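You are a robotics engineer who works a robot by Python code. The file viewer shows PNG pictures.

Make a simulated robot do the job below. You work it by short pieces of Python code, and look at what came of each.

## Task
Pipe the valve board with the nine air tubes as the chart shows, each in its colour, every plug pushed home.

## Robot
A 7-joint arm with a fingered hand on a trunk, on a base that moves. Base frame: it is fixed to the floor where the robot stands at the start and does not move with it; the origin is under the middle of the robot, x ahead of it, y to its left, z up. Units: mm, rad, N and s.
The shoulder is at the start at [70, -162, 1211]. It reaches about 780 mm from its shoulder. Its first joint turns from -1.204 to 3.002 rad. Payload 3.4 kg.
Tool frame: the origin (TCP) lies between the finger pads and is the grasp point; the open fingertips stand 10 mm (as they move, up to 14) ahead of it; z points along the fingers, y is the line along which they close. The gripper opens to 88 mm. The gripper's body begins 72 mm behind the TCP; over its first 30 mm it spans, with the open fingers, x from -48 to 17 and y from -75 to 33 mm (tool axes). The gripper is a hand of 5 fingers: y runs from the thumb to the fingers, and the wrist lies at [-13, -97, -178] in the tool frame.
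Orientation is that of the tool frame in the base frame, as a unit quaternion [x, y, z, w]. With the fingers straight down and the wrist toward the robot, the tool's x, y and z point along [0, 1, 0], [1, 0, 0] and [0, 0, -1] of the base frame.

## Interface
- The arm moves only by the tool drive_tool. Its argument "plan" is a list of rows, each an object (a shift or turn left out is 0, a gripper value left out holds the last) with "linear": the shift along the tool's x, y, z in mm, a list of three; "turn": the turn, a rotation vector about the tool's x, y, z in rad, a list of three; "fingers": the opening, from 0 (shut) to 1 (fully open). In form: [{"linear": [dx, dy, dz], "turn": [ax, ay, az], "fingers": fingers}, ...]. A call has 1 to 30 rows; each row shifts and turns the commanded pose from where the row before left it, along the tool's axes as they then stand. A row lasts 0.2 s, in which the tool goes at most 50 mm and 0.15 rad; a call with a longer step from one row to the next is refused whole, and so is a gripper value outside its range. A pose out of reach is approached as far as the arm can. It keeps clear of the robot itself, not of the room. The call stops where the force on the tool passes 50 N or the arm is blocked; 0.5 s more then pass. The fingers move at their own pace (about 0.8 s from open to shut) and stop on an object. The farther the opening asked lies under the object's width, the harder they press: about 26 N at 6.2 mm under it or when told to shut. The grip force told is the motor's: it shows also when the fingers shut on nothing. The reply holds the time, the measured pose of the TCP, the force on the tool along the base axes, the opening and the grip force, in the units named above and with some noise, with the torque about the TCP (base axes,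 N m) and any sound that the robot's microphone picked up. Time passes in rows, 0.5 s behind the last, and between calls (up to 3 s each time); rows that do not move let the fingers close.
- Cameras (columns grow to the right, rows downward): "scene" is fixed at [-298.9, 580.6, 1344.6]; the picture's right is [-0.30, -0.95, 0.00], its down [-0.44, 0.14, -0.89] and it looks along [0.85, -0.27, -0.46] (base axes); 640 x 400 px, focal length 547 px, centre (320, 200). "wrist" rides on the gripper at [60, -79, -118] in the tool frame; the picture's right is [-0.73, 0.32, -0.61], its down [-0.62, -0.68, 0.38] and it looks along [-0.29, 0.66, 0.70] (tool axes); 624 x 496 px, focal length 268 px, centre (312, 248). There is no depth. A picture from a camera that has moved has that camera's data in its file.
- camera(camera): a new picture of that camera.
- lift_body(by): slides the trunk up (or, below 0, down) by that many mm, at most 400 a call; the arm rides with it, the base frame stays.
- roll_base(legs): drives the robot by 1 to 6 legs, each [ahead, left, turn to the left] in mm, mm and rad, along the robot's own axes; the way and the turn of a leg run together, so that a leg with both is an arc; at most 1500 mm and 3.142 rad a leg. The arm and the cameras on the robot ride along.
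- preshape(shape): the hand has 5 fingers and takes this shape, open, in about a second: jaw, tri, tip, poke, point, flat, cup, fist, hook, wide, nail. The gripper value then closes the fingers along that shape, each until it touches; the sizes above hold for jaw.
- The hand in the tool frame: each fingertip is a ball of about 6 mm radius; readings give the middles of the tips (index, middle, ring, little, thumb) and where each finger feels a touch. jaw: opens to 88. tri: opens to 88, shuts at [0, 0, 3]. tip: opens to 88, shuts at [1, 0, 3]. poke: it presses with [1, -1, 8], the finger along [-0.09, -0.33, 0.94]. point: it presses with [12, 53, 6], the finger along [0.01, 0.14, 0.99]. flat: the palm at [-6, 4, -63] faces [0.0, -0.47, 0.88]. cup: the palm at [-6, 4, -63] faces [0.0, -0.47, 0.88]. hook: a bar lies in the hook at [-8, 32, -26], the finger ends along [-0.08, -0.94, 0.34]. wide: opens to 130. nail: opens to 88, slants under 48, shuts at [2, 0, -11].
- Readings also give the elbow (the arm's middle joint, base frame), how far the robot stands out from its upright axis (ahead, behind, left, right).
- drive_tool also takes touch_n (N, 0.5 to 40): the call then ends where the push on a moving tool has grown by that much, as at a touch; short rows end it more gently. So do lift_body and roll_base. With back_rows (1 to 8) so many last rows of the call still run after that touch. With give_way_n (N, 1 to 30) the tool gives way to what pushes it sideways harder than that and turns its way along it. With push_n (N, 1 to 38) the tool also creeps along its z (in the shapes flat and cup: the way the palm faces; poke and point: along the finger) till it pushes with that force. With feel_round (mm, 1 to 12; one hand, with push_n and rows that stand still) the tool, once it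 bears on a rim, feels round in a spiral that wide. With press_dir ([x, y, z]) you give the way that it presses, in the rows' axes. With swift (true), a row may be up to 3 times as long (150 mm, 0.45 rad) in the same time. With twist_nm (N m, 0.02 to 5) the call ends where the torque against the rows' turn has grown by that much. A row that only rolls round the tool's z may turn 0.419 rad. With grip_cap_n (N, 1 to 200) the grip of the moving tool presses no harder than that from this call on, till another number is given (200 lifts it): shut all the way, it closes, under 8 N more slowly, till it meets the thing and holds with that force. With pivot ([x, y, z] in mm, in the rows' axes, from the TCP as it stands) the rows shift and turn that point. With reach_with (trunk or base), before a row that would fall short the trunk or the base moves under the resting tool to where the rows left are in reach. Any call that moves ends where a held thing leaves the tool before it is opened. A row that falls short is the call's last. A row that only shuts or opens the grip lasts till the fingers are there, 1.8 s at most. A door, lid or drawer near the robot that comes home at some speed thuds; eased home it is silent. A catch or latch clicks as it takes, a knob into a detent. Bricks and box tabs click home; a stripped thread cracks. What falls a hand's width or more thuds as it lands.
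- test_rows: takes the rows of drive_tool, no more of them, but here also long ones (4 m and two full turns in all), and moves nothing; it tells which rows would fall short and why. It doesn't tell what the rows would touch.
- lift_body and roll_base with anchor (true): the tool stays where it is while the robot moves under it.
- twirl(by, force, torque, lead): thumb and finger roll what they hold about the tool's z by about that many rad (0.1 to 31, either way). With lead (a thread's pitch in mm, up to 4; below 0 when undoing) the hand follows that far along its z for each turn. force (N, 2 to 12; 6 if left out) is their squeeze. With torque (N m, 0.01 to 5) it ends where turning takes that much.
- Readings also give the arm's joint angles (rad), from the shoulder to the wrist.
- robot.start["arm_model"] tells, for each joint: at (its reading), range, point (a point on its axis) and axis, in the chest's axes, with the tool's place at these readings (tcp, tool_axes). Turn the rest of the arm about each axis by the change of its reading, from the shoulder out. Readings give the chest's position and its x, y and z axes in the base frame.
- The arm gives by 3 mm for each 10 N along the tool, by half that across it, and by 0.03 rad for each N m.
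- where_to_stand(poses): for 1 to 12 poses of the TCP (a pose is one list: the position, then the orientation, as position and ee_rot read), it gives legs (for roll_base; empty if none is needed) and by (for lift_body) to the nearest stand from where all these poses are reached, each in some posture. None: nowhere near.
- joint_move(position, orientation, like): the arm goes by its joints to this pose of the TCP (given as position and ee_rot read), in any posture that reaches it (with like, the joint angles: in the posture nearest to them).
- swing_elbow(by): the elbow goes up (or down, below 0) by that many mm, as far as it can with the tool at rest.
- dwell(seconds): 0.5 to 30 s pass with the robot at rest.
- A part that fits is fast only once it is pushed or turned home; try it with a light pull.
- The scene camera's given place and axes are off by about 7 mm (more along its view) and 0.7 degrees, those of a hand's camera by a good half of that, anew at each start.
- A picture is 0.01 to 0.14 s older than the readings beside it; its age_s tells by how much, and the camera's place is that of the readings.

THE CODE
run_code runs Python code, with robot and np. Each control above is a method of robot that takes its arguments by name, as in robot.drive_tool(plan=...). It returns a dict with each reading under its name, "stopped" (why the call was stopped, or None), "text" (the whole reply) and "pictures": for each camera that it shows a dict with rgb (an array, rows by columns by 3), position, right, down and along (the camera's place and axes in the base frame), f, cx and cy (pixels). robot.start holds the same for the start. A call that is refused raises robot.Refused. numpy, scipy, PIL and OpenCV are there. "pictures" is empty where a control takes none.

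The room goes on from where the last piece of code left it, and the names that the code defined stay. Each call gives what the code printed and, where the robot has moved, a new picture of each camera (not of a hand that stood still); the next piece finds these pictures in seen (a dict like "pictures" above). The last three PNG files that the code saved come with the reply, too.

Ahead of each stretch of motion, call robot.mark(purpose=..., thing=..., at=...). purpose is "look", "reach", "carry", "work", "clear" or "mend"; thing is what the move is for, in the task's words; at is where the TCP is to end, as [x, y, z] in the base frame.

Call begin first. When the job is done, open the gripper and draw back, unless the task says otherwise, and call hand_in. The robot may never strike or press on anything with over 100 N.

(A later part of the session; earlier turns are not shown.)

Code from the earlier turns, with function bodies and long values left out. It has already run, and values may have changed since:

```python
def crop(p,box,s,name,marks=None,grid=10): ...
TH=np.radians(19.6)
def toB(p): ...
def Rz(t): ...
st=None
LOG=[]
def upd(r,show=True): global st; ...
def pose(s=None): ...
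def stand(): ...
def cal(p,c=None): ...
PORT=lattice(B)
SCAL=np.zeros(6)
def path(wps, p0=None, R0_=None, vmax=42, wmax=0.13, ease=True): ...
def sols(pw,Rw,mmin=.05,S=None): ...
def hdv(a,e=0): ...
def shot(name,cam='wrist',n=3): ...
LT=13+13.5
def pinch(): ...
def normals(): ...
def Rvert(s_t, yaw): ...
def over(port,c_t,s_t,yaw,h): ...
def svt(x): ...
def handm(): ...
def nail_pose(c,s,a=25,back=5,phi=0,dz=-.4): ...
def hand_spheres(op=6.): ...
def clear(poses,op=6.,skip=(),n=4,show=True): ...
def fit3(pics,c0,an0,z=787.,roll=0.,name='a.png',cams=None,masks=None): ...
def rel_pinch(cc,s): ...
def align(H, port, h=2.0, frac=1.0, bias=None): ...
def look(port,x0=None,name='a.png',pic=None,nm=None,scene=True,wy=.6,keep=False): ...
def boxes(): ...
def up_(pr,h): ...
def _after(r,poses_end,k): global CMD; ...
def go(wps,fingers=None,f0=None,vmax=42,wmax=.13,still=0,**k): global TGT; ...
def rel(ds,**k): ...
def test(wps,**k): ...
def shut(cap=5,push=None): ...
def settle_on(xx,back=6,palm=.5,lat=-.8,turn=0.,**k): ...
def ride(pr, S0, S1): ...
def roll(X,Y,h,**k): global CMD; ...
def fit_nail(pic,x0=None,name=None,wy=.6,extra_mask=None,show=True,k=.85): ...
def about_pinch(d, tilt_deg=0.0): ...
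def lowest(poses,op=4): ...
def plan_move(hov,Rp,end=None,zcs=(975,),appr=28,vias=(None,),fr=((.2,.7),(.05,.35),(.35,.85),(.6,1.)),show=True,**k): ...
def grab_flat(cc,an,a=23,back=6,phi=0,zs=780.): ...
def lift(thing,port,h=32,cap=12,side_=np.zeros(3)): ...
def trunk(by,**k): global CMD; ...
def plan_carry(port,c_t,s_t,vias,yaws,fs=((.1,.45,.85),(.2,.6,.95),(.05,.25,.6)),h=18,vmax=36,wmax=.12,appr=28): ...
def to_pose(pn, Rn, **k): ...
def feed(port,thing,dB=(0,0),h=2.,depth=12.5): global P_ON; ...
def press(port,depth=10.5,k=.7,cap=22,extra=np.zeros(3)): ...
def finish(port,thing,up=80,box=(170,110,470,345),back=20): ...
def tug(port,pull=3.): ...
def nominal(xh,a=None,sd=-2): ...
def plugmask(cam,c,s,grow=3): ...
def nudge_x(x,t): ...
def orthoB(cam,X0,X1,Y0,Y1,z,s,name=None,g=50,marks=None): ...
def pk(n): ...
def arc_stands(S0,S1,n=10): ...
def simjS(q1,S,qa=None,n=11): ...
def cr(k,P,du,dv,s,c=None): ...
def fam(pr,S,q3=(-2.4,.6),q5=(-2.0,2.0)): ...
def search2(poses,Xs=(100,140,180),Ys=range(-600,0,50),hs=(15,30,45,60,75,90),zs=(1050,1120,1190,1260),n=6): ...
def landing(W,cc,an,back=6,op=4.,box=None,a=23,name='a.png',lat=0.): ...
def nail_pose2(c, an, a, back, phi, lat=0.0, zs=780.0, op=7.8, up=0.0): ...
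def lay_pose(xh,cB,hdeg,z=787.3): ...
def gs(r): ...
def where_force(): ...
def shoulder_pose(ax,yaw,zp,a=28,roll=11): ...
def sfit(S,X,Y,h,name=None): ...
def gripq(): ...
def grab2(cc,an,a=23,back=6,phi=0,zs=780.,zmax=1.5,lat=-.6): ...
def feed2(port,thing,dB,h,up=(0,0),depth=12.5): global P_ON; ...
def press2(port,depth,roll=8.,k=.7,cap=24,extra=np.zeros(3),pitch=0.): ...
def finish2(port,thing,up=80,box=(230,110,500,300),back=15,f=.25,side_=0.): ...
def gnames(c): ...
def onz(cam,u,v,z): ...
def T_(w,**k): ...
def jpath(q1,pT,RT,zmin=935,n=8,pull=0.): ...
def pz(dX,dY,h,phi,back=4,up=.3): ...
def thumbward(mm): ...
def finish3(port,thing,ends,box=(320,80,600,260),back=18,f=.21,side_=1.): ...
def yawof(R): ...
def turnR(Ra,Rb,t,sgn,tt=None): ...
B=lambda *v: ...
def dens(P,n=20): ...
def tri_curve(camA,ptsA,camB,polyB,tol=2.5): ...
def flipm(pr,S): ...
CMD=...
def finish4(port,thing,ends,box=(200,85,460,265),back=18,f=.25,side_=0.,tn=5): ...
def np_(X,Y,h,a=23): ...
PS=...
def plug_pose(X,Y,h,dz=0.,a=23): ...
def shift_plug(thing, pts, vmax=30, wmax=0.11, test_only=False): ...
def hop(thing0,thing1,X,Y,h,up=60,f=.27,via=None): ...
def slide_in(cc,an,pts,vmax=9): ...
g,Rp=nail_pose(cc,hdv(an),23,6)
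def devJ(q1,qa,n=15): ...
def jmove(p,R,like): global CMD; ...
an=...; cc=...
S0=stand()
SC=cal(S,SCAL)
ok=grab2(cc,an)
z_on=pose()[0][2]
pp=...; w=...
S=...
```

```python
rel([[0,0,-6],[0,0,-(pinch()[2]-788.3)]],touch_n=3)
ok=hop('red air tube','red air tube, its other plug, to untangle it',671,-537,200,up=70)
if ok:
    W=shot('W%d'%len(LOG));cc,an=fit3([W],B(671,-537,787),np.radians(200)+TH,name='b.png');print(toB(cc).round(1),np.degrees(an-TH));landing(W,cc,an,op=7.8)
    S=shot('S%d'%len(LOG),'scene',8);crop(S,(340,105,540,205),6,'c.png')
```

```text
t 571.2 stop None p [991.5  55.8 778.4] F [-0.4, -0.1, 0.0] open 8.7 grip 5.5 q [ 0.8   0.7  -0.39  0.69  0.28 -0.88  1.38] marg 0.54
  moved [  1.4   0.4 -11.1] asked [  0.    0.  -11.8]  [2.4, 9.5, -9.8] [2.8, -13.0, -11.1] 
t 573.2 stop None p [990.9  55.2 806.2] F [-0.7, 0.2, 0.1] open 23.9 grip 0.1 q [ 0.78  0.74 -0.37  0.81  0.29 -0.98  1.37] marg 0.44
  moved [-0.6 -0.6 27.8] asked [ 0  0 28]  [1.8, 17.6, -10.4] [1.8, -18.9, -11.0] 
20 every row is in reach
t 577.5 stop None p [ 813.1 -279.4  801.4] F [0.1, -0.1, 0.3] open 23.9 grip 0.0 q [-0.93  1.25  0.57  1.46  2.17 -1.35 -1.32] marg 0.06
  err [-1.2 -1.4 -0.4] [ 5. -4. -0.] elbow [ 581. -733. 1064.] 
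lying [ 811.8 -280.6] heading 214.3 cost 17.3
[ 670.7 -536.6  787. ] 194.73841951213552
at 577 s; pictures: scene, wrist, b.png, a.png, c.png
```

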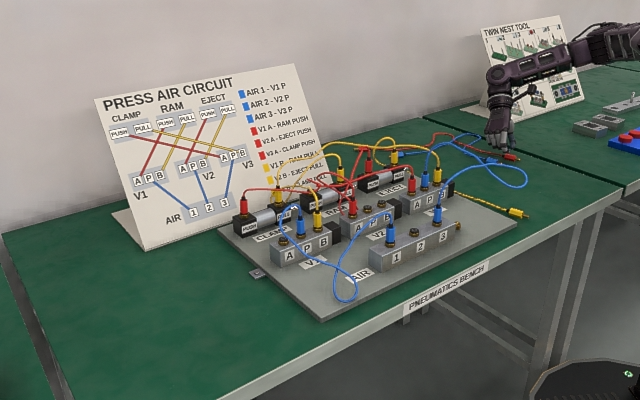

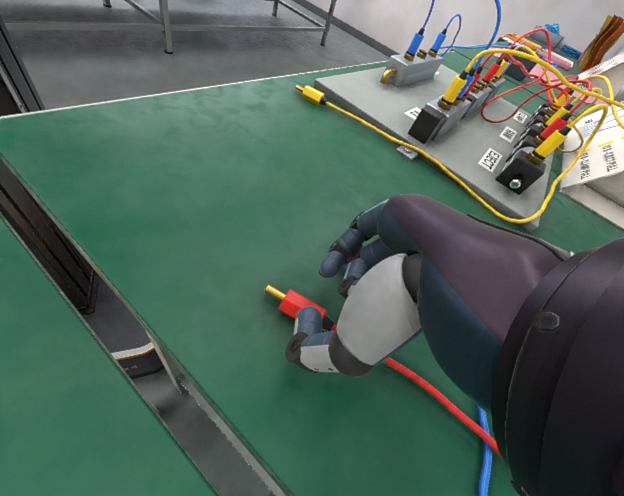

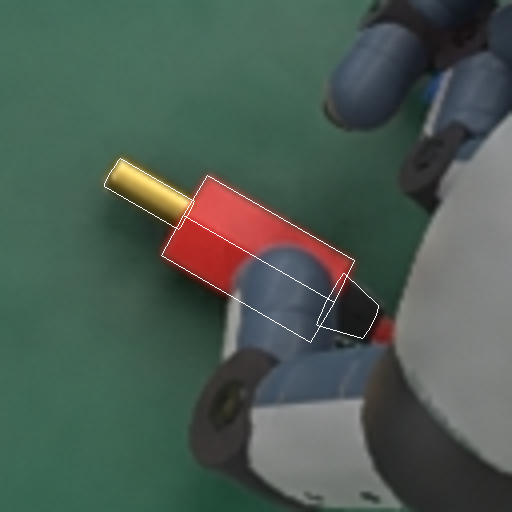

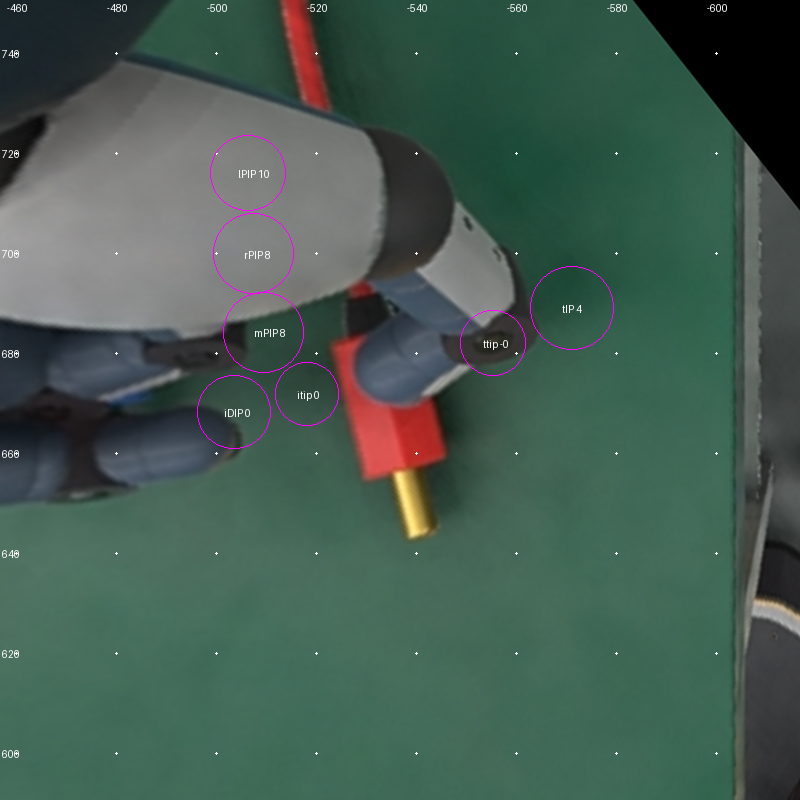

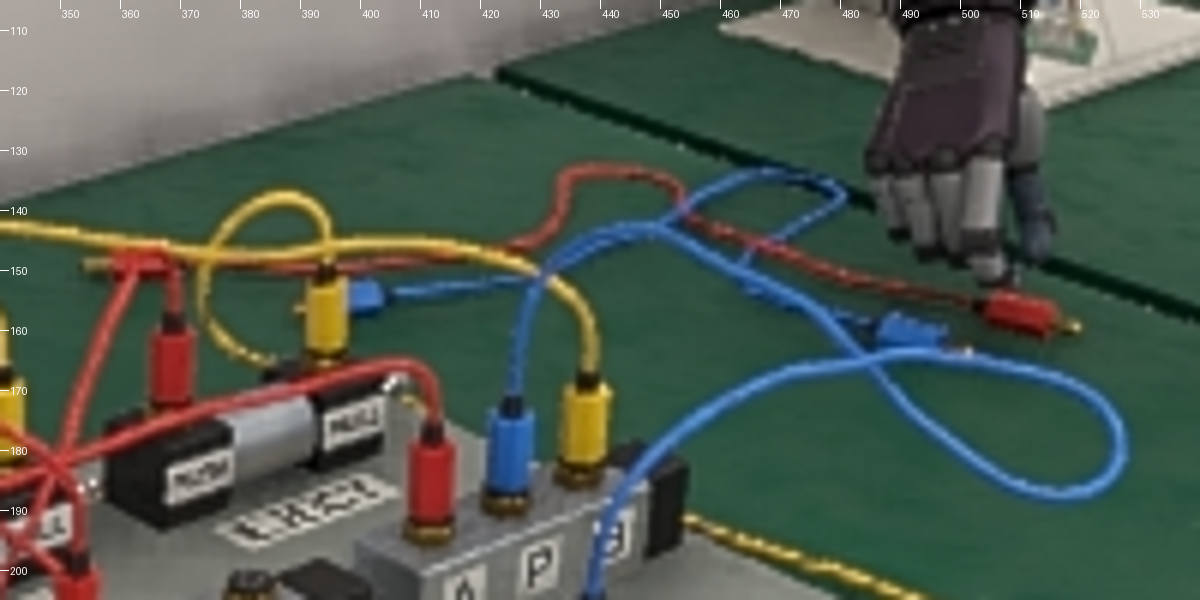

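```python
g,Rp=nail_pose(cc,hdv(an),23,6)
def pp0(X,Y,h,dz): g_,R_=np_(X,Y,h);return g_+[0,0,dz],R_
pts=[(668,-505,182,34),(680,-440,158,42),(722,-375,128,34),(760,-340,113,12),(763,-337,112,1.5)]
if T_([(g,Rp),(g+[0,0,10],Rp)]+[pp0(*x) for x in pts],vmax=30,wmax=.11):
    robot.mark(purpose='reach',thing='red air tube, its other plug, to untangle it',at=g.tolist())
    ok=grab2(cc,an);print(ok,pinch())
    if ok or pinch()[2]<788.4:
        shift_plug('red air tube, its other plug, to untangle it',pts)
        W=shot('W%d'%len(LOG));S=shot('S%d'%len(LOG),'scene',8);crop(S,(340,105,540,205),6,'c.png')
```

```text
16 every row is in reach
t 578.8 stop None p [ 813.6 -279.2  776.8] F [0.8, -0.5, 2.4] open 23.9 grip 0.0 q [-0.89  1.24  0.46  1.42  2.2  -1.25 -1.33] marg 0.16
  err [-0.8 -0.8  0. ] [ 3. -6.  6.] elbow [ 578. -736. 1056.] 
pinch along -4.7 lat -0.5 up 0.4 tips z [np.float64(787.1), np.float64(787.7)]
t 579.3 stop None p [ 813.5 -279.2  776.8] F [-0.5, -0.5, 2.0] open 24.3 grip 0.0 q [-0.89  1.24  0.46  1.43  2.2  -1.25 -1.33] marg 0.16
pinch along -5.1 lat -0.2 up 1.6 tips z [np.float64(788.6), np.float64(788.6)]
[[-1.8, 14.1, -5.1], [-5.8, 2.1, -21.3], None, None, [-2.0, -19.4, -5.4]]
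t 580.6 stop None p [ 814.5 -278.6  774.9] F [0.1, -0.9, 1.9] open 12.8 grip 2.9 q [-0.89  1.24  0.46  1.42  2.2  -1.25 -1.33] marg 0.16
   [2.6, 9.4, -11.0] [1.8, -14.0, -12.5]
   index centre [  2.6   9.4 -11. ] z 786.1 touch-centre (tool) [ 0.6 -3.5 -0.6] elev 13.0
   thumb centre [  1.8 -14.  -12.5] z 787.1 touch-centre (tool) [-2.1  3.   4. ] elev -56.0
sum of normals -43.491651412616676
False [ 817.85 -279.09  786.59]
15 every row is in reach
t 584.1 stop None p [835.8 -64.  778.6] F [-1.3, -0.1, -0.5] open 9.8 grip 2.8 q [-0.22  1.01  0.06  1.76  0.73 -0.8   1.02] marg 0.61
  err [ 1.1 -0.6  2.2] [-4.  3. -7.] elbow [ 574. -678.  970.] 
   index centre [ 2.5  9.8 -9.8] z 788.6 touch-centre (tool) [ 0.2 -3.8 -0.9] elev 14.0
   thumb centre [  1.8 -14.  -12.5] z 790.9 touch-centre (tool) [0.6 4.5 2.2] elev -21.0
at 584 s; pictures: scene, wrist, c.png
```

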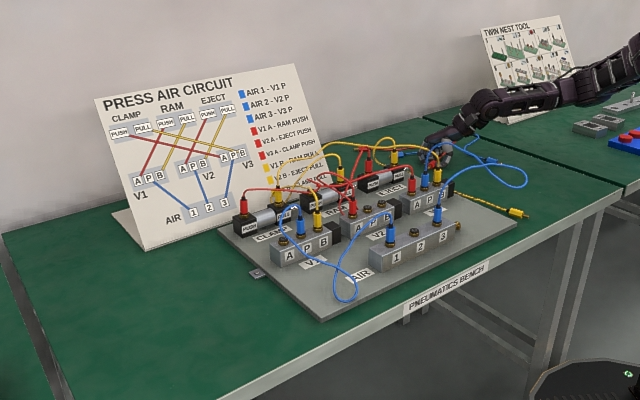

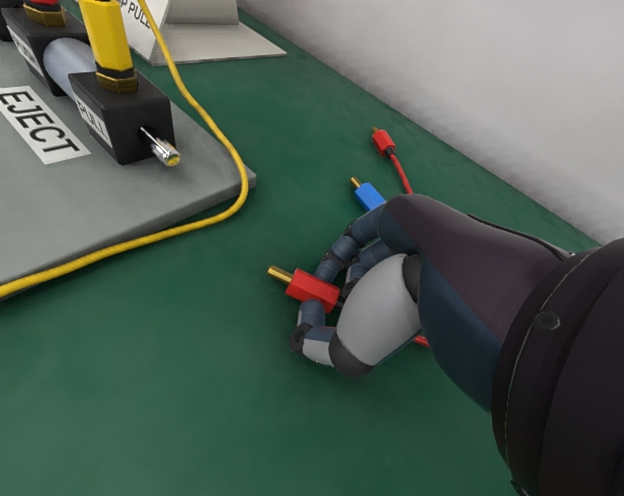

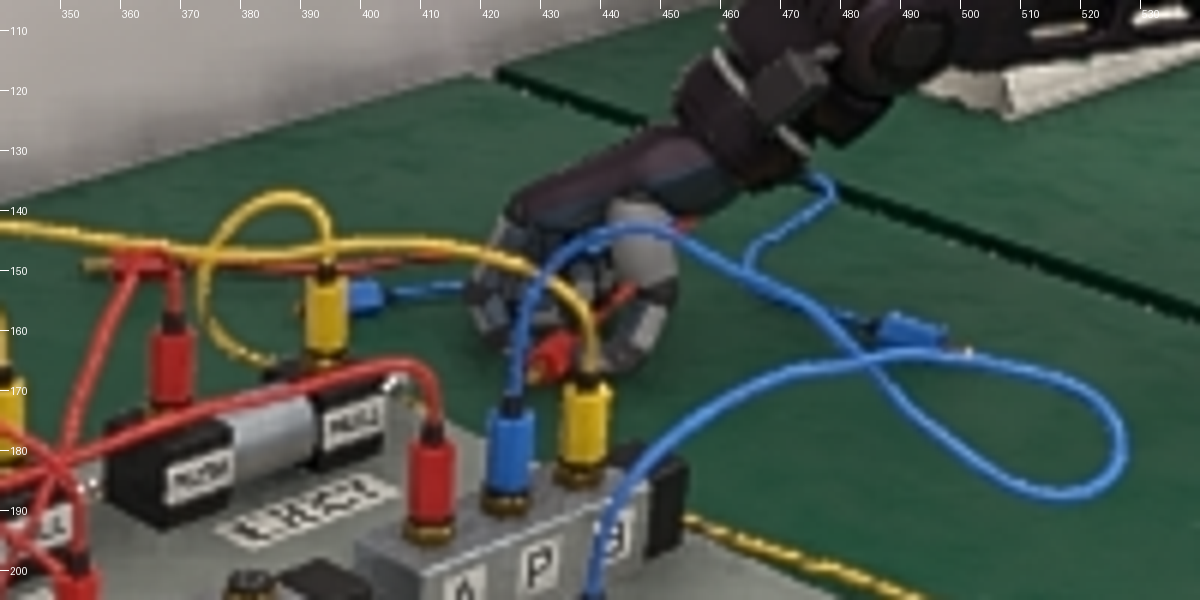

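```python
rel([[0,0,-1.5]]) if False else None
if hop('red air tube','blue air tube, plug for V2 P',865,-315,83,up=42):
    W=shot('W%d'%len(LOG));cc,an=fit3([W],B(865,-315,787),np.radians(83)+TH,name='b.png');print(toB(cc).round(1),np.degrees(an-TH));landing(W,cc,an,op=7.8)
    S=shot('S%d'%len(LOG),'scene',8);crop(S,(340,105,540,205),6,'c.png')
```

```text
t 586.7 stop None p [836.9 -63.1 803.6] F [0.8, 0.0, 0.2] open 23.9 grip 0.1 q [-0.23  1.06  0.1   1.81  0.77 -0.85  1.04] marg 0.56
  moved [ 1.1  0.9 25. ] asked [ 0  0 28]  [2.2, 18.2, -10.0] [0.6, -18.0, -11.3] 
6 every row is in reach
t 588.5 stop None p [926.8  -9.2 800.3] F [-1.0, 0.3, 0.7] open 23.9 grip 0.0 q [ 0.25  0.87 -0.07  1.45  0.41 -1.09  1.31] marg 0.32
  err [ 4.6  0.5 -1.5] [-2. -1.  3.] elbow [ 594. -592.  946.] 
lying [922.3  -9.4] heading 93.0 cost 21.1
[ 865.7 -318.2  787. ] 73.36249707021986
at 588 s; pictures: scene, wrist, b.png, a.png, c.png
```

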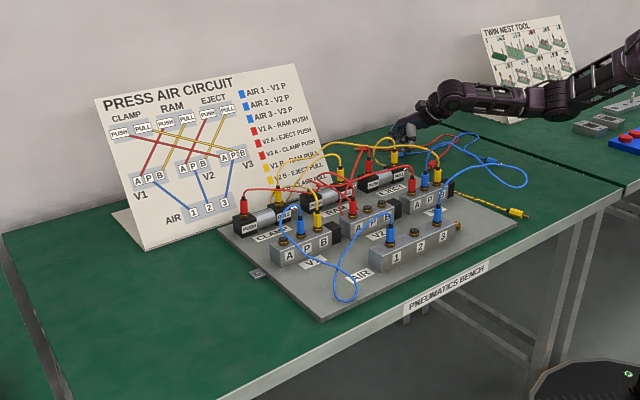

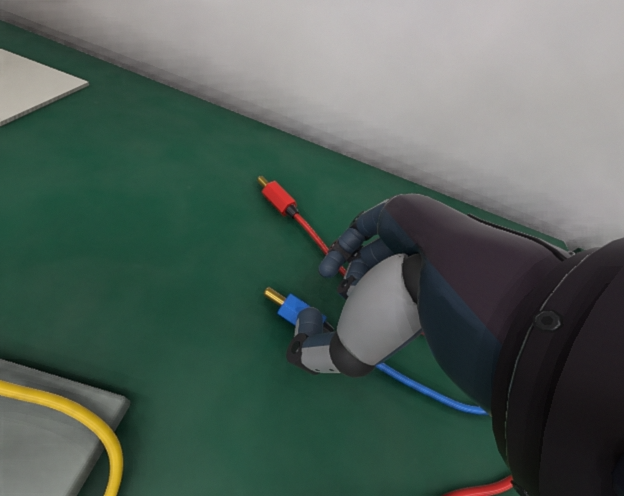

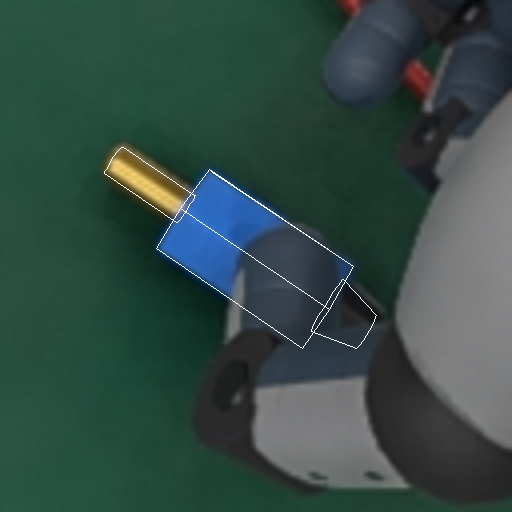

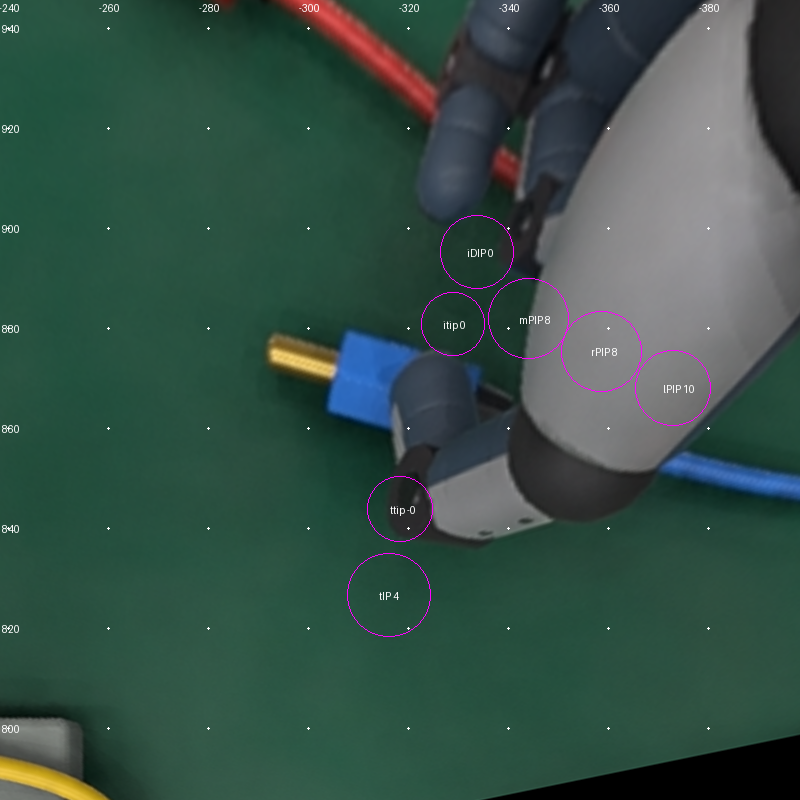

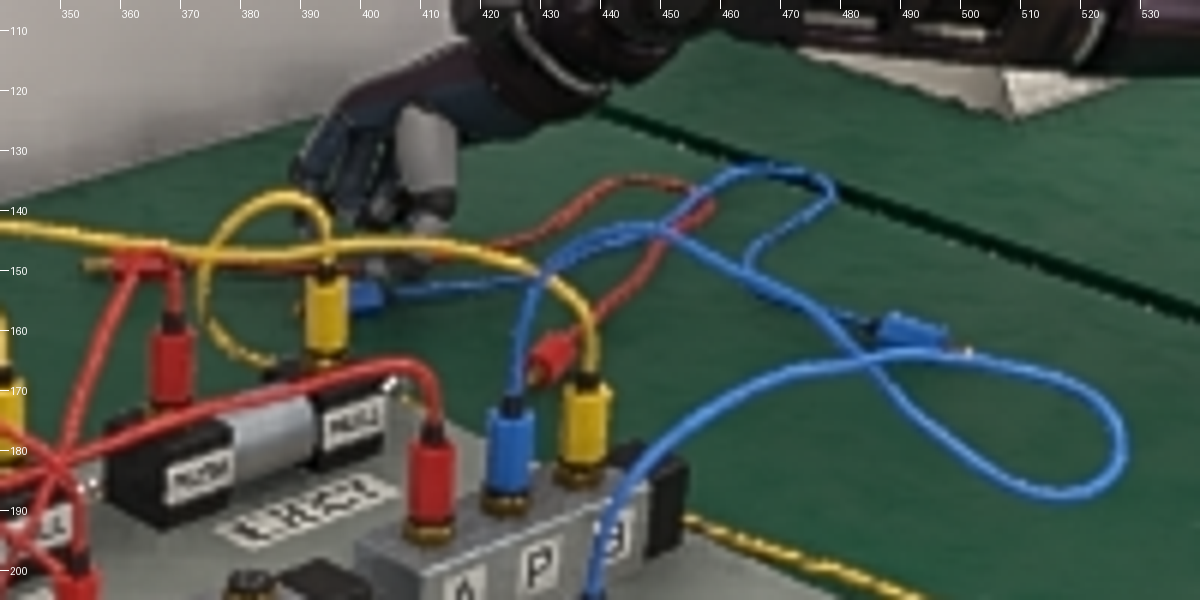

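```python
an=an+np.radians(1.0)
ok=grab2(cc,an);print(ok,pinch())
if ok or pinch()[2]<788.2:
    xh=lift('blue air tube, plug for V2 P','V2P');print(gripq(),xh)
```

```text
t 589.7 stop None p [922.2 -11.5 775.9] F [0.5, 0.7, 2.7] open 24.4 grip 0.1 q [ 0.25  0.78 -0.07  1.43  0.24 -1.15  1.46] marg 0.27
  err [-0.6  1.2 -0.9] [ 3.  6. -0.] elbow [ 584. -574.  928.] 
pinch along -4.3 lat 0.4 up -0.6 tips z [np.float64(785.8), np.float64(786.9)]
t 590.3 stop None p [922.5 -11.6 775.7] F [0.9, 0.2, 2.9] open 24.1 grip 0.1 q [ 0.25  0.78 -0.07  1.43  0.24 -1.15  1.46] marg 0.27
pinch along -4.8 lat 0.3 up -0.3 tips z [np.float64(785.9), np.float64(787.5)]
[[-2.2, 14.6, -4.8], None, None, None, [-1.7, -18.2, -5.2]]
t 591.2 stop None p [921.6 -12.5 775.7] F [0.2, 0.0, 1.8] open 13.6 grip 4.6 q [ 0.25  0.78 -0.07  1.43  0.25 -1.15  1.46] marg 0.27
   [2.6, 10.4, -10.1] [1.8, -16.3, -11.5]
   index centre [  2.6  10.4 -10.1] z 785.9 touch-centre (tool) [-2.3 -3.2  0.6] elev -21.0
   thumb centre [  1.8 -16.3 -11.5] z 787.1 touch-centre (tool) [-0.5  4.6  3.3] elev -35.0
sum of normals -56.07372472535033
False [918.87 -14.89 786.52]
t 592.7 stop None p [923.3 -13.5 807.3] F [0.0, 0.1, 0.0] open 10.8 grip 5.1 q [ 0.26  0.82 -0.04  1.51  0.28 -1.24  1.44] marg 0.18
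  moved [ 1.7 -1.  31.6] asked [ 0.  0. 32.]  [2.8, 10.0, -11.2] [2.2, -14.5, -11.2] 
   index centre [  2.8  10.  -11.2] z 818.6 touch-centre (tool) [-0.4 -4.4 -0.5] elev 4.0
   thumb centre [  2.2 -14.5 -11.2] z 818.6 touch-centre (tool) [0.5 5.5 1.6] elev -13.0
held c [ 7.  -0.6 -9.9] a 20.5 side 1.2 roll 16.0 ahead 4.7 off [-1.2  0.3] cost [np.float64(10.4), np.float64(10.9), np.float64(10.9), np.float64(11.0)] tips [[31.9, -0.1, -0.6], [32.3, -1.3, -1.1], [32.3, -1.3, -1.1]]
   ray correction 0.4
-8.910581449561429 [ 6.88 -0.4  -9.57  0.36  0.02  0.28]
at 593 s; pictures: scene, wrist, a.png
```

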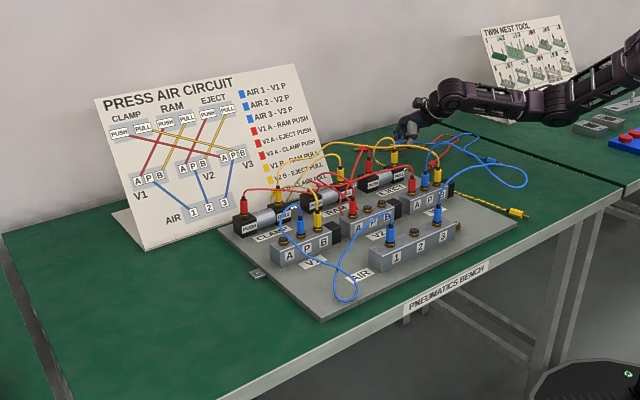

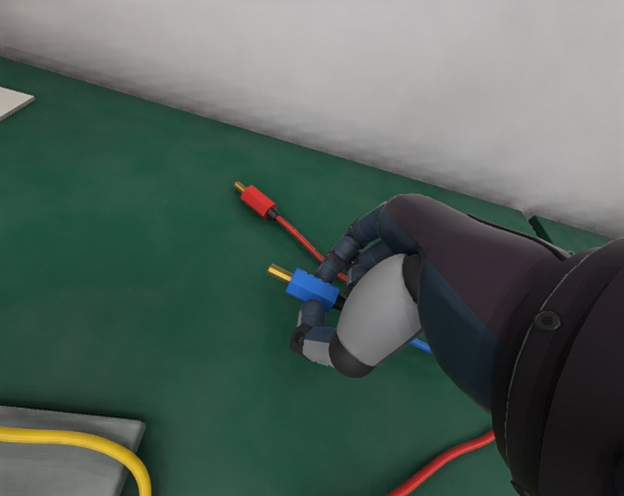

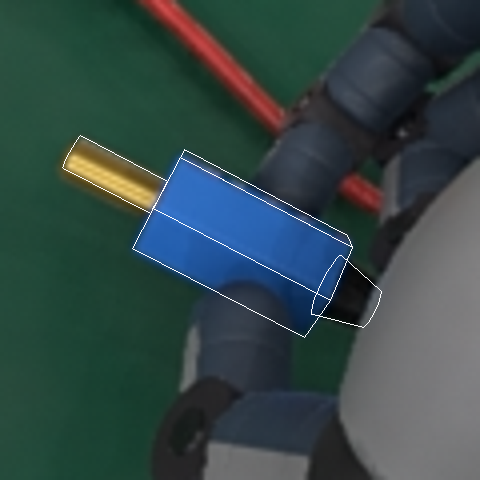

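```python
c_t,s_t=nominal(xh,17);S0=stand()
for yaw in(120,123,126,129):
    ph,Ri=over('V2P',c_t,s_t,yaw,18);print(yaw);clear([(ph-[0,0,33],Ri)],op=0,skip=('V2P',),n=6)
ph,Ri=over('V2P',c_t,s_t,124,18)
Hs,Hr,Hn=hand_spheres(0);Xb=(ph-[0,0,32]+Hs@Ri.T)@Rz(TH)
print([(n_,x_.round().tolist()) for x_,n_ in zip(Xb,Hn) if n_ in('iDIP','iMCP','tbase','thenar','palm1','palm3','cuff','wrist','cam')])
for z in(1200,1240):
    Q,e,m=sols(ph-[0,0,33],Ri,S=(S0[0],S0[1],S0[2],z),mmin=.3);k=(Q[:,5]<0)
    for i in np.where(k)[0][::2]: print(z,Q[i].round(2),toB(e[i]).round())
```

```text
120
  clearance [(1.7, 'V2A', 'iDIP', 0), (8.0, 'V2Aboot', 'iDIP', 0), (10.2, 'V2B', 'tIP', 0), (10.5, 'board', 'cam', 0), (19.4, 'V2', 'tIP', 0), (21.4, 'AIR3boot', 'palm3', 0)]
123
  clearance [(2.9, 'V2A', 'iDIP', 0), (9.2, 'V2Aboot', 'iDIP', 0), (10.4, 'V2B', 'tIP', 0), (10.5, 'board', 'cam', 0), (19.1, 'V3', 'cam', 0), (19.4, 'V2', 'tIP', 0)]
126
  clearance [(4.2, 'V2A', 'iDIP', 0), (10.5, 'board', 'cam', 0), (10.6, 'V2Aboot', 'iDIP', 0), (10.8, 'V2B', 'tIP', 0), (11.9, 'V3', 'cam', 0), (19.4, 'V2', 'tIP', 0)]
129
  clearance [(4.5, 'V3', 'cam', 0), (5.5, 'V2A', 'iDIP', 0), (10.5, 'board', 'cam', 0), (11.3, 'V2B', 'tIP', 0), (11.9, 'V2Aboot', 'iDIP', 0), (14.2, 'V3P', 'cam', 0)]
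[('iDIP', [606.0, 26.0, 856.0]), ('iMCP', [560.0, -2.0, 865.0]), ('tbase', [605.0, -56.0, 872.0]), ('thenar', [588.0, -77.0, 883.0]), ('palm1', [564.0, -33.0, 883.0]), ('palm3', [562.0, -77.0, 898.0]), ('cuff', [555.0, -118.0, 906.0]), ('wrist', [547.0, -163.0, 915.0]), ('cam', [563.0, -132.0, 828.0])]
1200 [ 1.24  0.41 -2.13  1.2  -0.63 -0.77  1.09] [ 585. -352. 1092.]
1200 [ 1.11  0.47 -1.85  1.2  -0.7  -0.67  0.9 ] [ 586. -374. 1064.]
1200 [ 0.96  0.48 -1.56  1.2  -0.74 -0.57  0.69] [ 579. -393. 1035.]
1200 [ 0.8   0.46 -1.26  1.2  -0.74 -0.46  0.45] [ 564. -408. 1006.]
1200 [ 0.67  0.4  -0.98  1.2  -0.66 -0.36  0.15] [ 542. -417.  980.]
1200 [ 0.56  0.31 -0.72  1.2  -0.45 -0.27 -0.29] [ 514. -419.  958.]
1200 [ 0.48  0.2  -0.48  1.2  -0.05 -0.23 -0.92] [ 483. -416.  941.]
1200 [ 0.43  0.07 -0.25  1.2   0.39 -0.26 -1.59] [ 450. -406.  932.]
1200 [ 0.42 -0.06 -0.02  1.2   0.64 -0.34 -2.06] [ 418. -391.  930.]
1240 [ 1.18  0.31 -2.25  1.01 -0.7  -0.79  1.28] [ 560. -336. 1110.]
1240 [ 1.08  0.37 -1.98  1.01 -0.81 -0.69  1.14] [ 564. -357. 1089.]
1240 [ 0.96  0.4  -1.7   1.01 -0.92 -0.59  0.99] [ 561. -375. 1067.]
1240 [ 0.83  0.4  -1.41  1.01 -1.01 -0.48  0.83] [ 551. -390. 1044.]
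1240 [ 0.71  0.36 -1.14  1.01 -1.08 -0.36  0.67] [ 535. -401. 1022.]
1240 [ 0.61  0.3  -0.87  1.01 -1.09 -0.24  0.45] [ 514. -407. 1003.]
1240 [ 0.53  0.21 -0.61  1.01 -0.9  -0.12  0.03] [ 489. -407.  988.]
1240 [ 0.47  0.11 -0.37  1.01  0.38 -0.07 -1.48] [ 462. -402.  978.]
1240 [ 0.44 -0.   -0.13  1.01  1.04 -0.17 -2.37] [ 435. -392.  973.]
at 593 s; pictures: none, as the robot has not moved
```

```python
trunk(85)
r=upd(robot.swing_elbow(by=90));CMD=pose();print(toB(np.array(st['elbow'])).round())
ph,Ri=over('V2P',c_t,s_t,125,18);p,R=CMD
for ts in((.2,.55,.9),(.1,.45,.85),(.3,.7,1.)):
    w=[(B(800,-290,975),turnR(R,Ri,ts[0],1)),(B(710,-180,1005),turnR(R,Ri,ts[1],1)),(B(645,-40,1000),turnR(R,Ri,ts[2],1)),(ph+[0,0,85],Ri)]
    if T_(w+[(ph-[0,0,34],Ri)],vmax=36,wmax=.125): clear(path(w,*CMD),op=0);print(lowest(path(w,*CMD),0));break
```

```text
t 594.3 stop None p [923.5 -11.1 891.3] F [0.2, -0.3, -0.4] open 10.7 grip 5.2 q [ 0.27  0.82 -0.05  1.5   0.28 -1.23  1.45] marg 0.18
t 595.9 stop None p [925.3 -12.9 892.3] F [0.7, -0.7, 0.2] open 9.5 grip 5.5 q [ 0.52  1.17 -0.74  1.5   0.51 -1.06  1.89] marg 0.35
[ 637. -602. 1112.]
28 every row is in reach
  clearance [(57.4, 'V3Aboot', 'cam', 23), (58.5, 'V3Pboot', 'cam', 23), (69.0, 'V3A', 'cam', 23), (69.7, 'V3P', 'cam', 23)]
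[9999. 9999. 9999. 9999. 9999. 1075. 1038.  991.  993.  996.  999. 1003. 1007. 1006. 1004. 1003. 1001. 1000.  991.  982.  974.  953.  930.  921.]
at 596 s; pictures: scene, wrist
```

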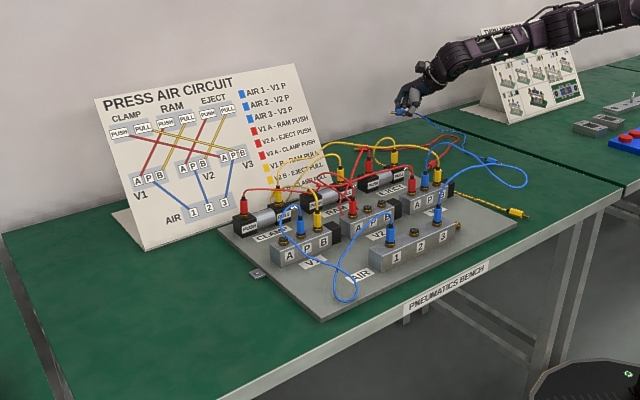

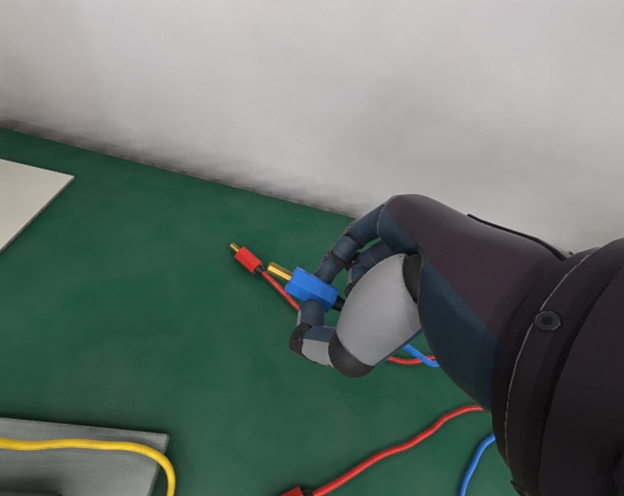

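```python
def singd(P):
    out=[]
    for p_,R_ in P:
        Q,e,m=sols(p_,R_,mmin=-.3);out.append(round(float(np.abs(Q[:,1]-1.5).min()),2) if len(Q) else None)
    return out
P=path(w,*CMD,vmax=36,wmax=.125);print(singd(P[::2]))
w2=[(B(835,-270,950),turnR(R,Ri,.12,1)),(B(745,-150,1000),turnR(R,Ri,.45,1)),(B(655,-35,1000),turnR(R,Ri,.88,1)),(ph+[0,0,85],Ri)]
P=path(w2,*CMD,vmax=36,wmax=.125);print(singd(P[::2]));T_(w2+[(ph-[0,0,34],Ri)],vmax=36,wmax=.125);clear(P,op=0);print(lowest(P,0))
```

```text
[0.23, 0.2, 0.21, 0.28, 0.36, 0.44, 0.53, 0.6, 0.66, 0.71, 0.76, 0.82, 0.88]
[0.24, 0.29, 0.37, 0.45, 0.55, 0.65, 0.69, 0.72, 0.75, 0.78, 0.8, 0.84, 0.88]
28 every row is in reach
  clearance [(57.4, 'V3Aboot', 'cam', 24), (58.5, 'V3Pboot', 'cam', 24), (69.0, 'V3A', 'cam', 24), (69.7, 'V3P', 'cam', 24)]
[9999. 9999. 1053. 1060. 1061.  970.  977.  983.  989.  995. 1001. 1003. 1002. 1001. 1000.  999.  999.  998.  996.  988.  981.  968.  948.  929.  921.]
at 596 s; pictures: scene, wrist
```

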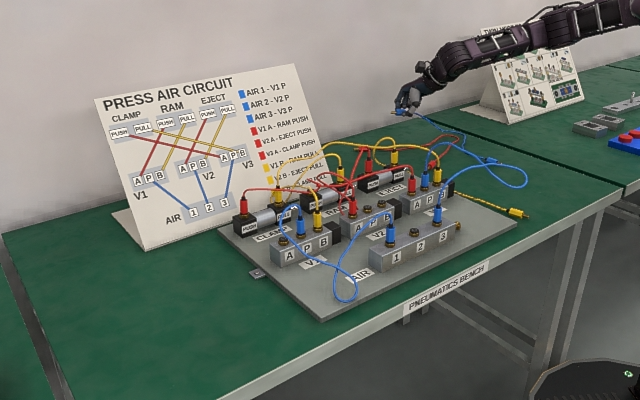

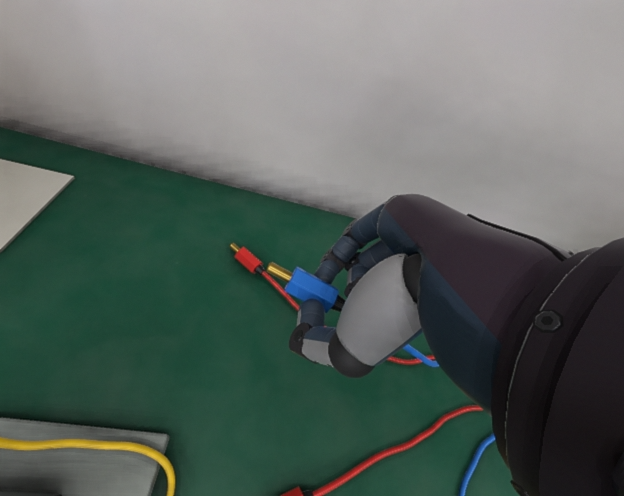

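```python
go(w2,vmax=36,wmax=.125);normals()
W=shot('W%d'%len(LOG));xh=fit_nail(W,xh,name='a.png')
S=shot('S%d'%len(LOG),'scene',8);crop(S,(300,85,560,265),5,'b.png')
```

```text
t 601.9 stop None p [586.3 221.9 969.5] F [-0.2, 0.0, 0.1] open 8.8 grip 5.0 q [ 1.33  0.6  -1.87  1.53 -0.36 -0.72  0.62] marg 0.69
  err [-2.2 -1.1 -1.3] [-2. -1.  2.] elbow [ 621. -388. 1147.] 
   index centre [  2.8   8.7 -10. ] z 970.0 touch-centre (tool) [-0.4 -3.2 -0.7] elev 8.0
   thumb centre [  3.4 -13.4 -12.3] z 969.4 touch-centre (tool) [-0.8  4.5  1.3] elev 6.0
held c [ 7.7 -0.2 -9.7] a 8.3 side 5.4 roll 21.0 ahead 4.9 off [-1.3 -0.7] cost [np.float64(14.0), np.float64(14.1), np.float64(14.2)] tips [[33.8, 2.2, -6.0], [34.0, 1.9, -6.3], [34.0, 1.9, -6.3]]
   ray correction -0.5
at 602 s; pictures: scene, wrist, a.png, b.png
```

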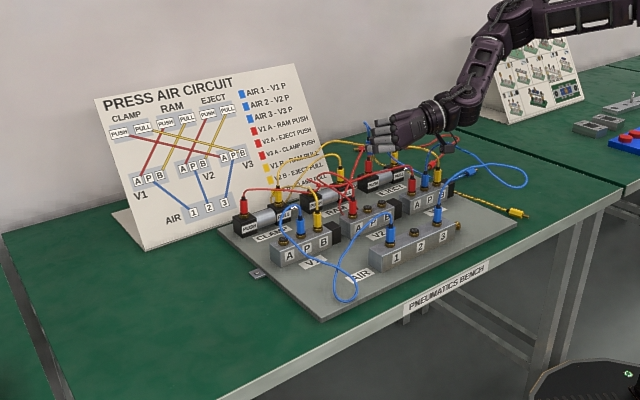

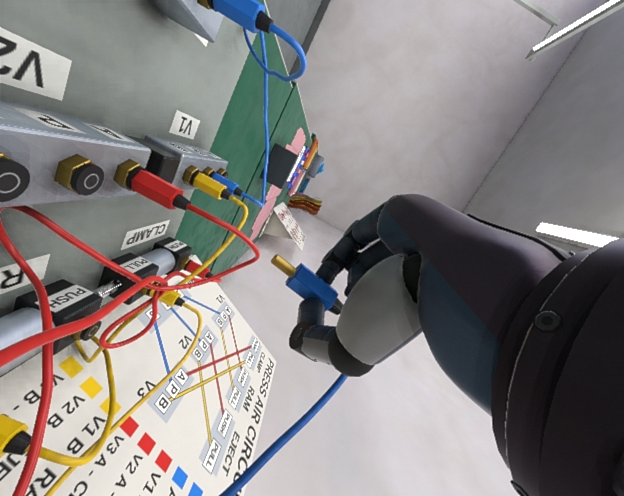

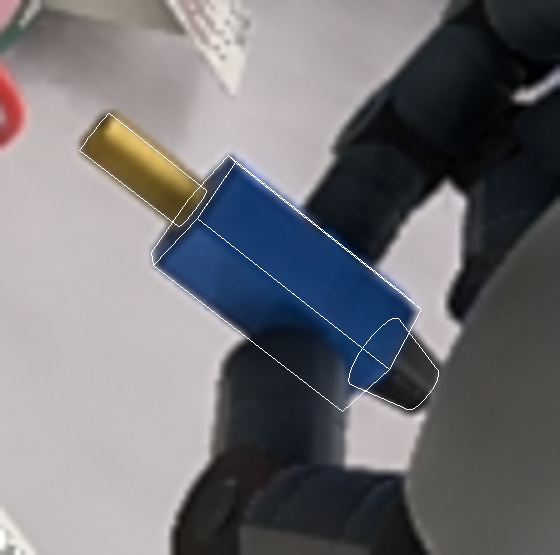

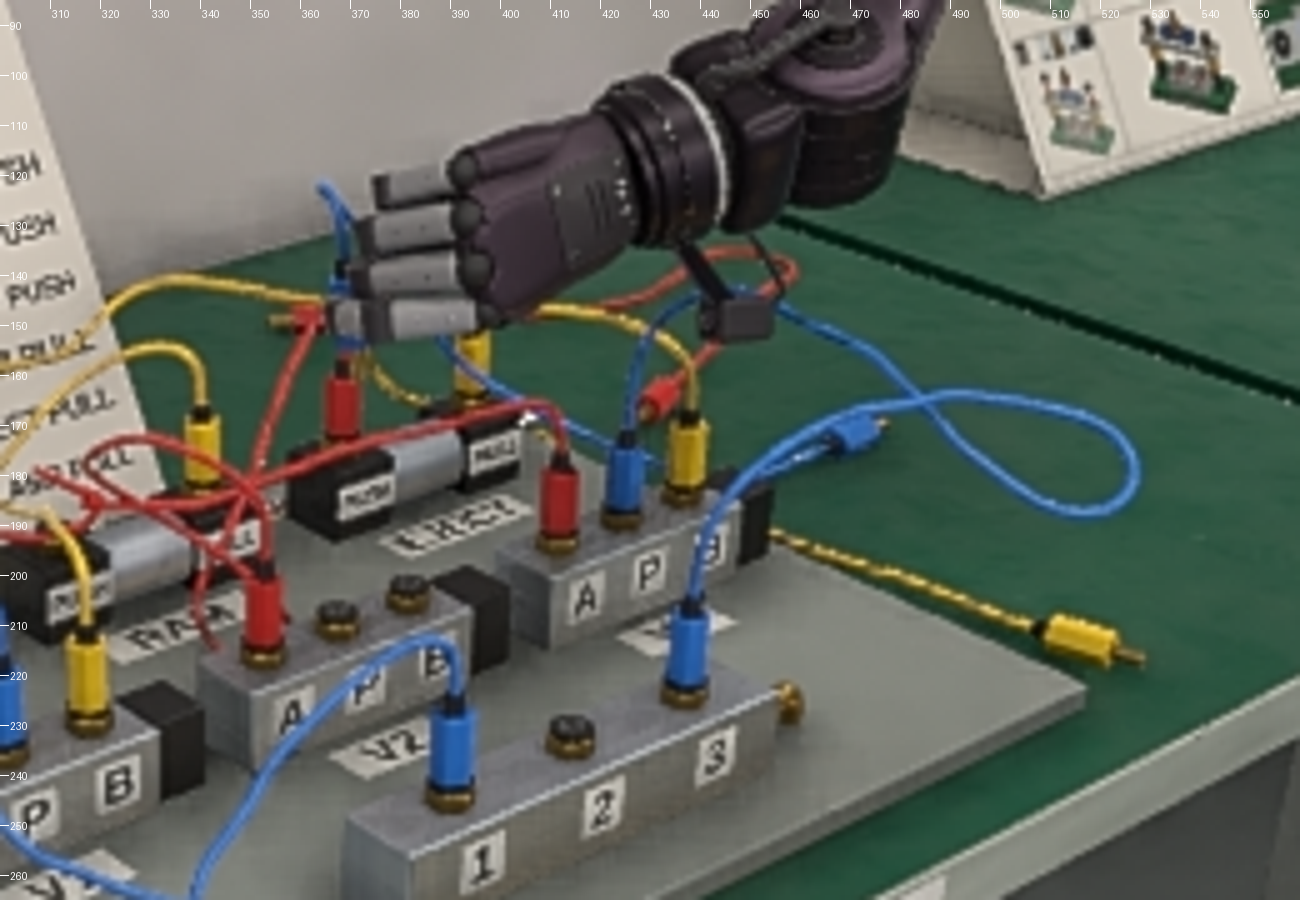

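```python
s_n=svt([0,0,0,np.radians(17),np.radians(0)]);Ri=Rvert(s_n,125);ph=PORT['V2P']+[0,0,18]-Ri@(xh[:3]+svt(xh)*LT)
clear([(ph-[0,0,33],Ri)],op=0,skip=('V2P',),n=6)
go([(ph+[0,0,30],Ri),(ph,Ri)],vmax=16,wmax=.06,touch_n=6);normals()
H=look('V2P',xh)
```

```text
clearance [(2.0, 'V2A', 'iDIP', 0), (7.5, 'V2Aboot', 'iDIP', 0), (8.0, 'V3', 'cam', 0), (13.7, 'board', 'cam', 0), (13.9, 'V2B', 'tIP', 0), (17.2, 'V3A', 'cam', 0)]
t 605.7 stop None p [592.9 224.5 883.8] F [0.8, 0.1, -0.4] open 9.3 grip 5.0 q [ 1.13  0.49 -1.82  1.24 -0.64 -0.64  0.8 ] marg 0.74
  err [-1.3 -0.1 -2.3] [ 2. -1.  2.] elbow [ 597. -378. 1091.] 
   index centre [  1.6   8.6 -11.1] z 885.5 touch-centre (tool) [ 1.4 -3.4 -0.3] elev -20.0
   thumb centre [  3.4 -14.7  -9.7] z 883.4 touch-centre (tool) [-1.4  5.8 -0.2] elev 14.0
held c [ 7.2 -0.2 -8.8] a 7.8 side 2.8 roll 12.0 ahead 5.0 off [-2.3 -1. ] cost [np.float64(14.8), np.float64(14.8), np.float64(14.8)] tips [[33.4, 1.1, -5.2], [33.5, 1.0, -5.2], [33.5, 1.0, -5.2]]
   ray correction -1.1
port shift [-1.1 -0.2 -0.9] ['V2A', 'V2P', 'V2B'] cost 14.8
tip-port (bench) [ 1.1 -0.4 16.6] axis [-0.16 -0.05 -0.99] tilt 9.4
at 606 s; pictures: scene, wrist, a.png
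```

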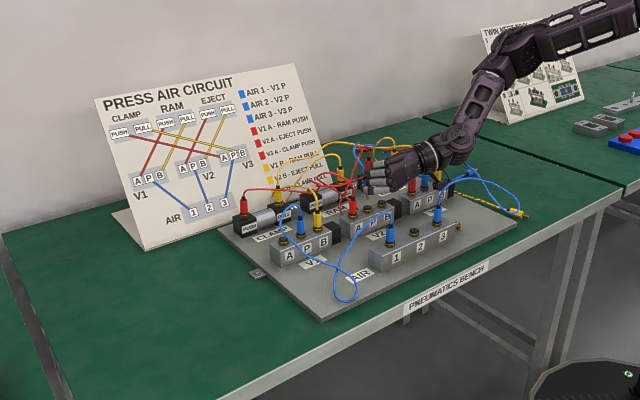

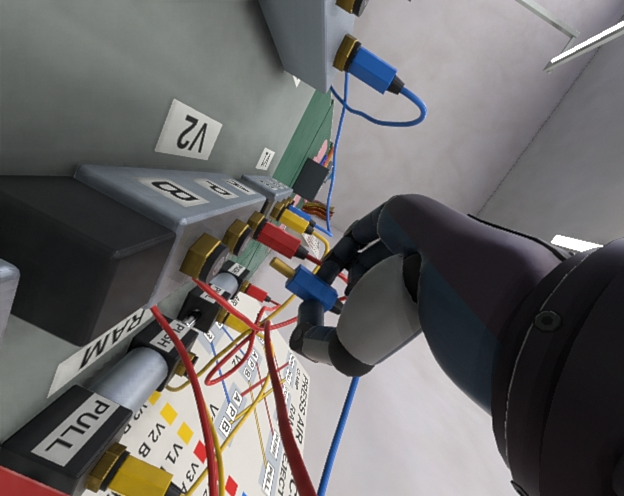

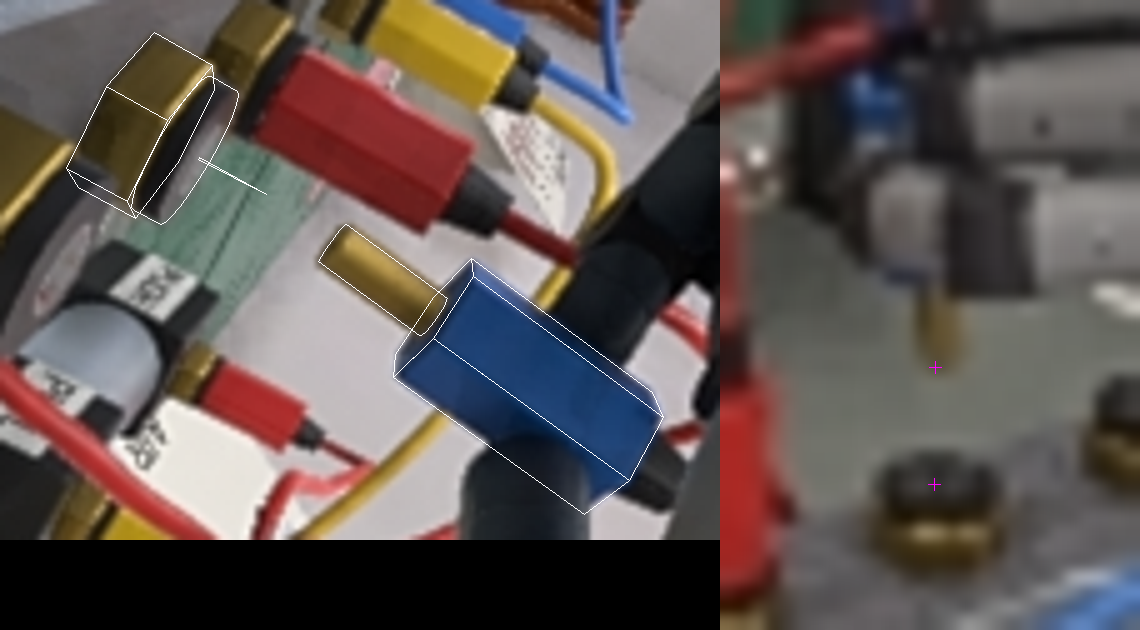

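```python
x=H['x'];pn,Rn=align(H,'V2P',2.,frac=.15);clear([(pn-[0,0,17]+B(-4,-1.3,0),Rn)],op=0,skip=('V2P',),n=6)
to_pose(pn,Rn,vmax=9,wmax=.08);normals()
H=look('V2P',x)
```

```text
clearance [(5.6, 'V2A', 'iDIP', 0), (10.2, 'board', 'cam', 0), (10.9, 'V2B', 'tIP', 0), (11.9, 'V2Aboot', 'iDIP', 0), (14.0, 'V3', 'cam', 0), (18.3, 'V2', 'iDIP', 0)]
t 606.7 stop None p [589.7 222.1 871.1] F [-0.1, 0.8, 0.6] open 9.3 grip 5.3 q [ 1.09  0.47 -1.81  1.19 -0.7  -0.65  0.82] marg 0.75
  err [-1.8 -2.   0.8] [-6.  2.  0.] elbow [ 585. -377. 1081.] 
   index centre [  1.6   8.6 -11.1] z 872.5 touch-centre (tool) [ 1.9 -4.  -0.6] elev -21.0
   thumb centre [  3.4 -14.7  -9.7] z 870.6 touch-centre (tool) [-1.4  5.5 -1.6] elev 17.0
held c [ 7.4 -0.1 -9.3] a 6.2 side 1.4 roll 12.0 ahead 5.0 off [-2.5 -0.6] cost [np.float64(24.5), np.float64(25.0), np.float64(25.0)] tips [[33.7, 0.5, -6.4], [33.9, 0.4, -7.1], [34.1, 0.4, -7.6]]
   ray correction -1.0
port shift [-2.4 -0.9  0.5] ['V2A', 'V2P', 'V2B'] cost 20.0
tip-port (bench) [-1.4 -1.9  2.3] axis [-0.15 -0.08 -0.99] tilt 9.6
at 607 s; pictures: scene, wrist, a.png
```

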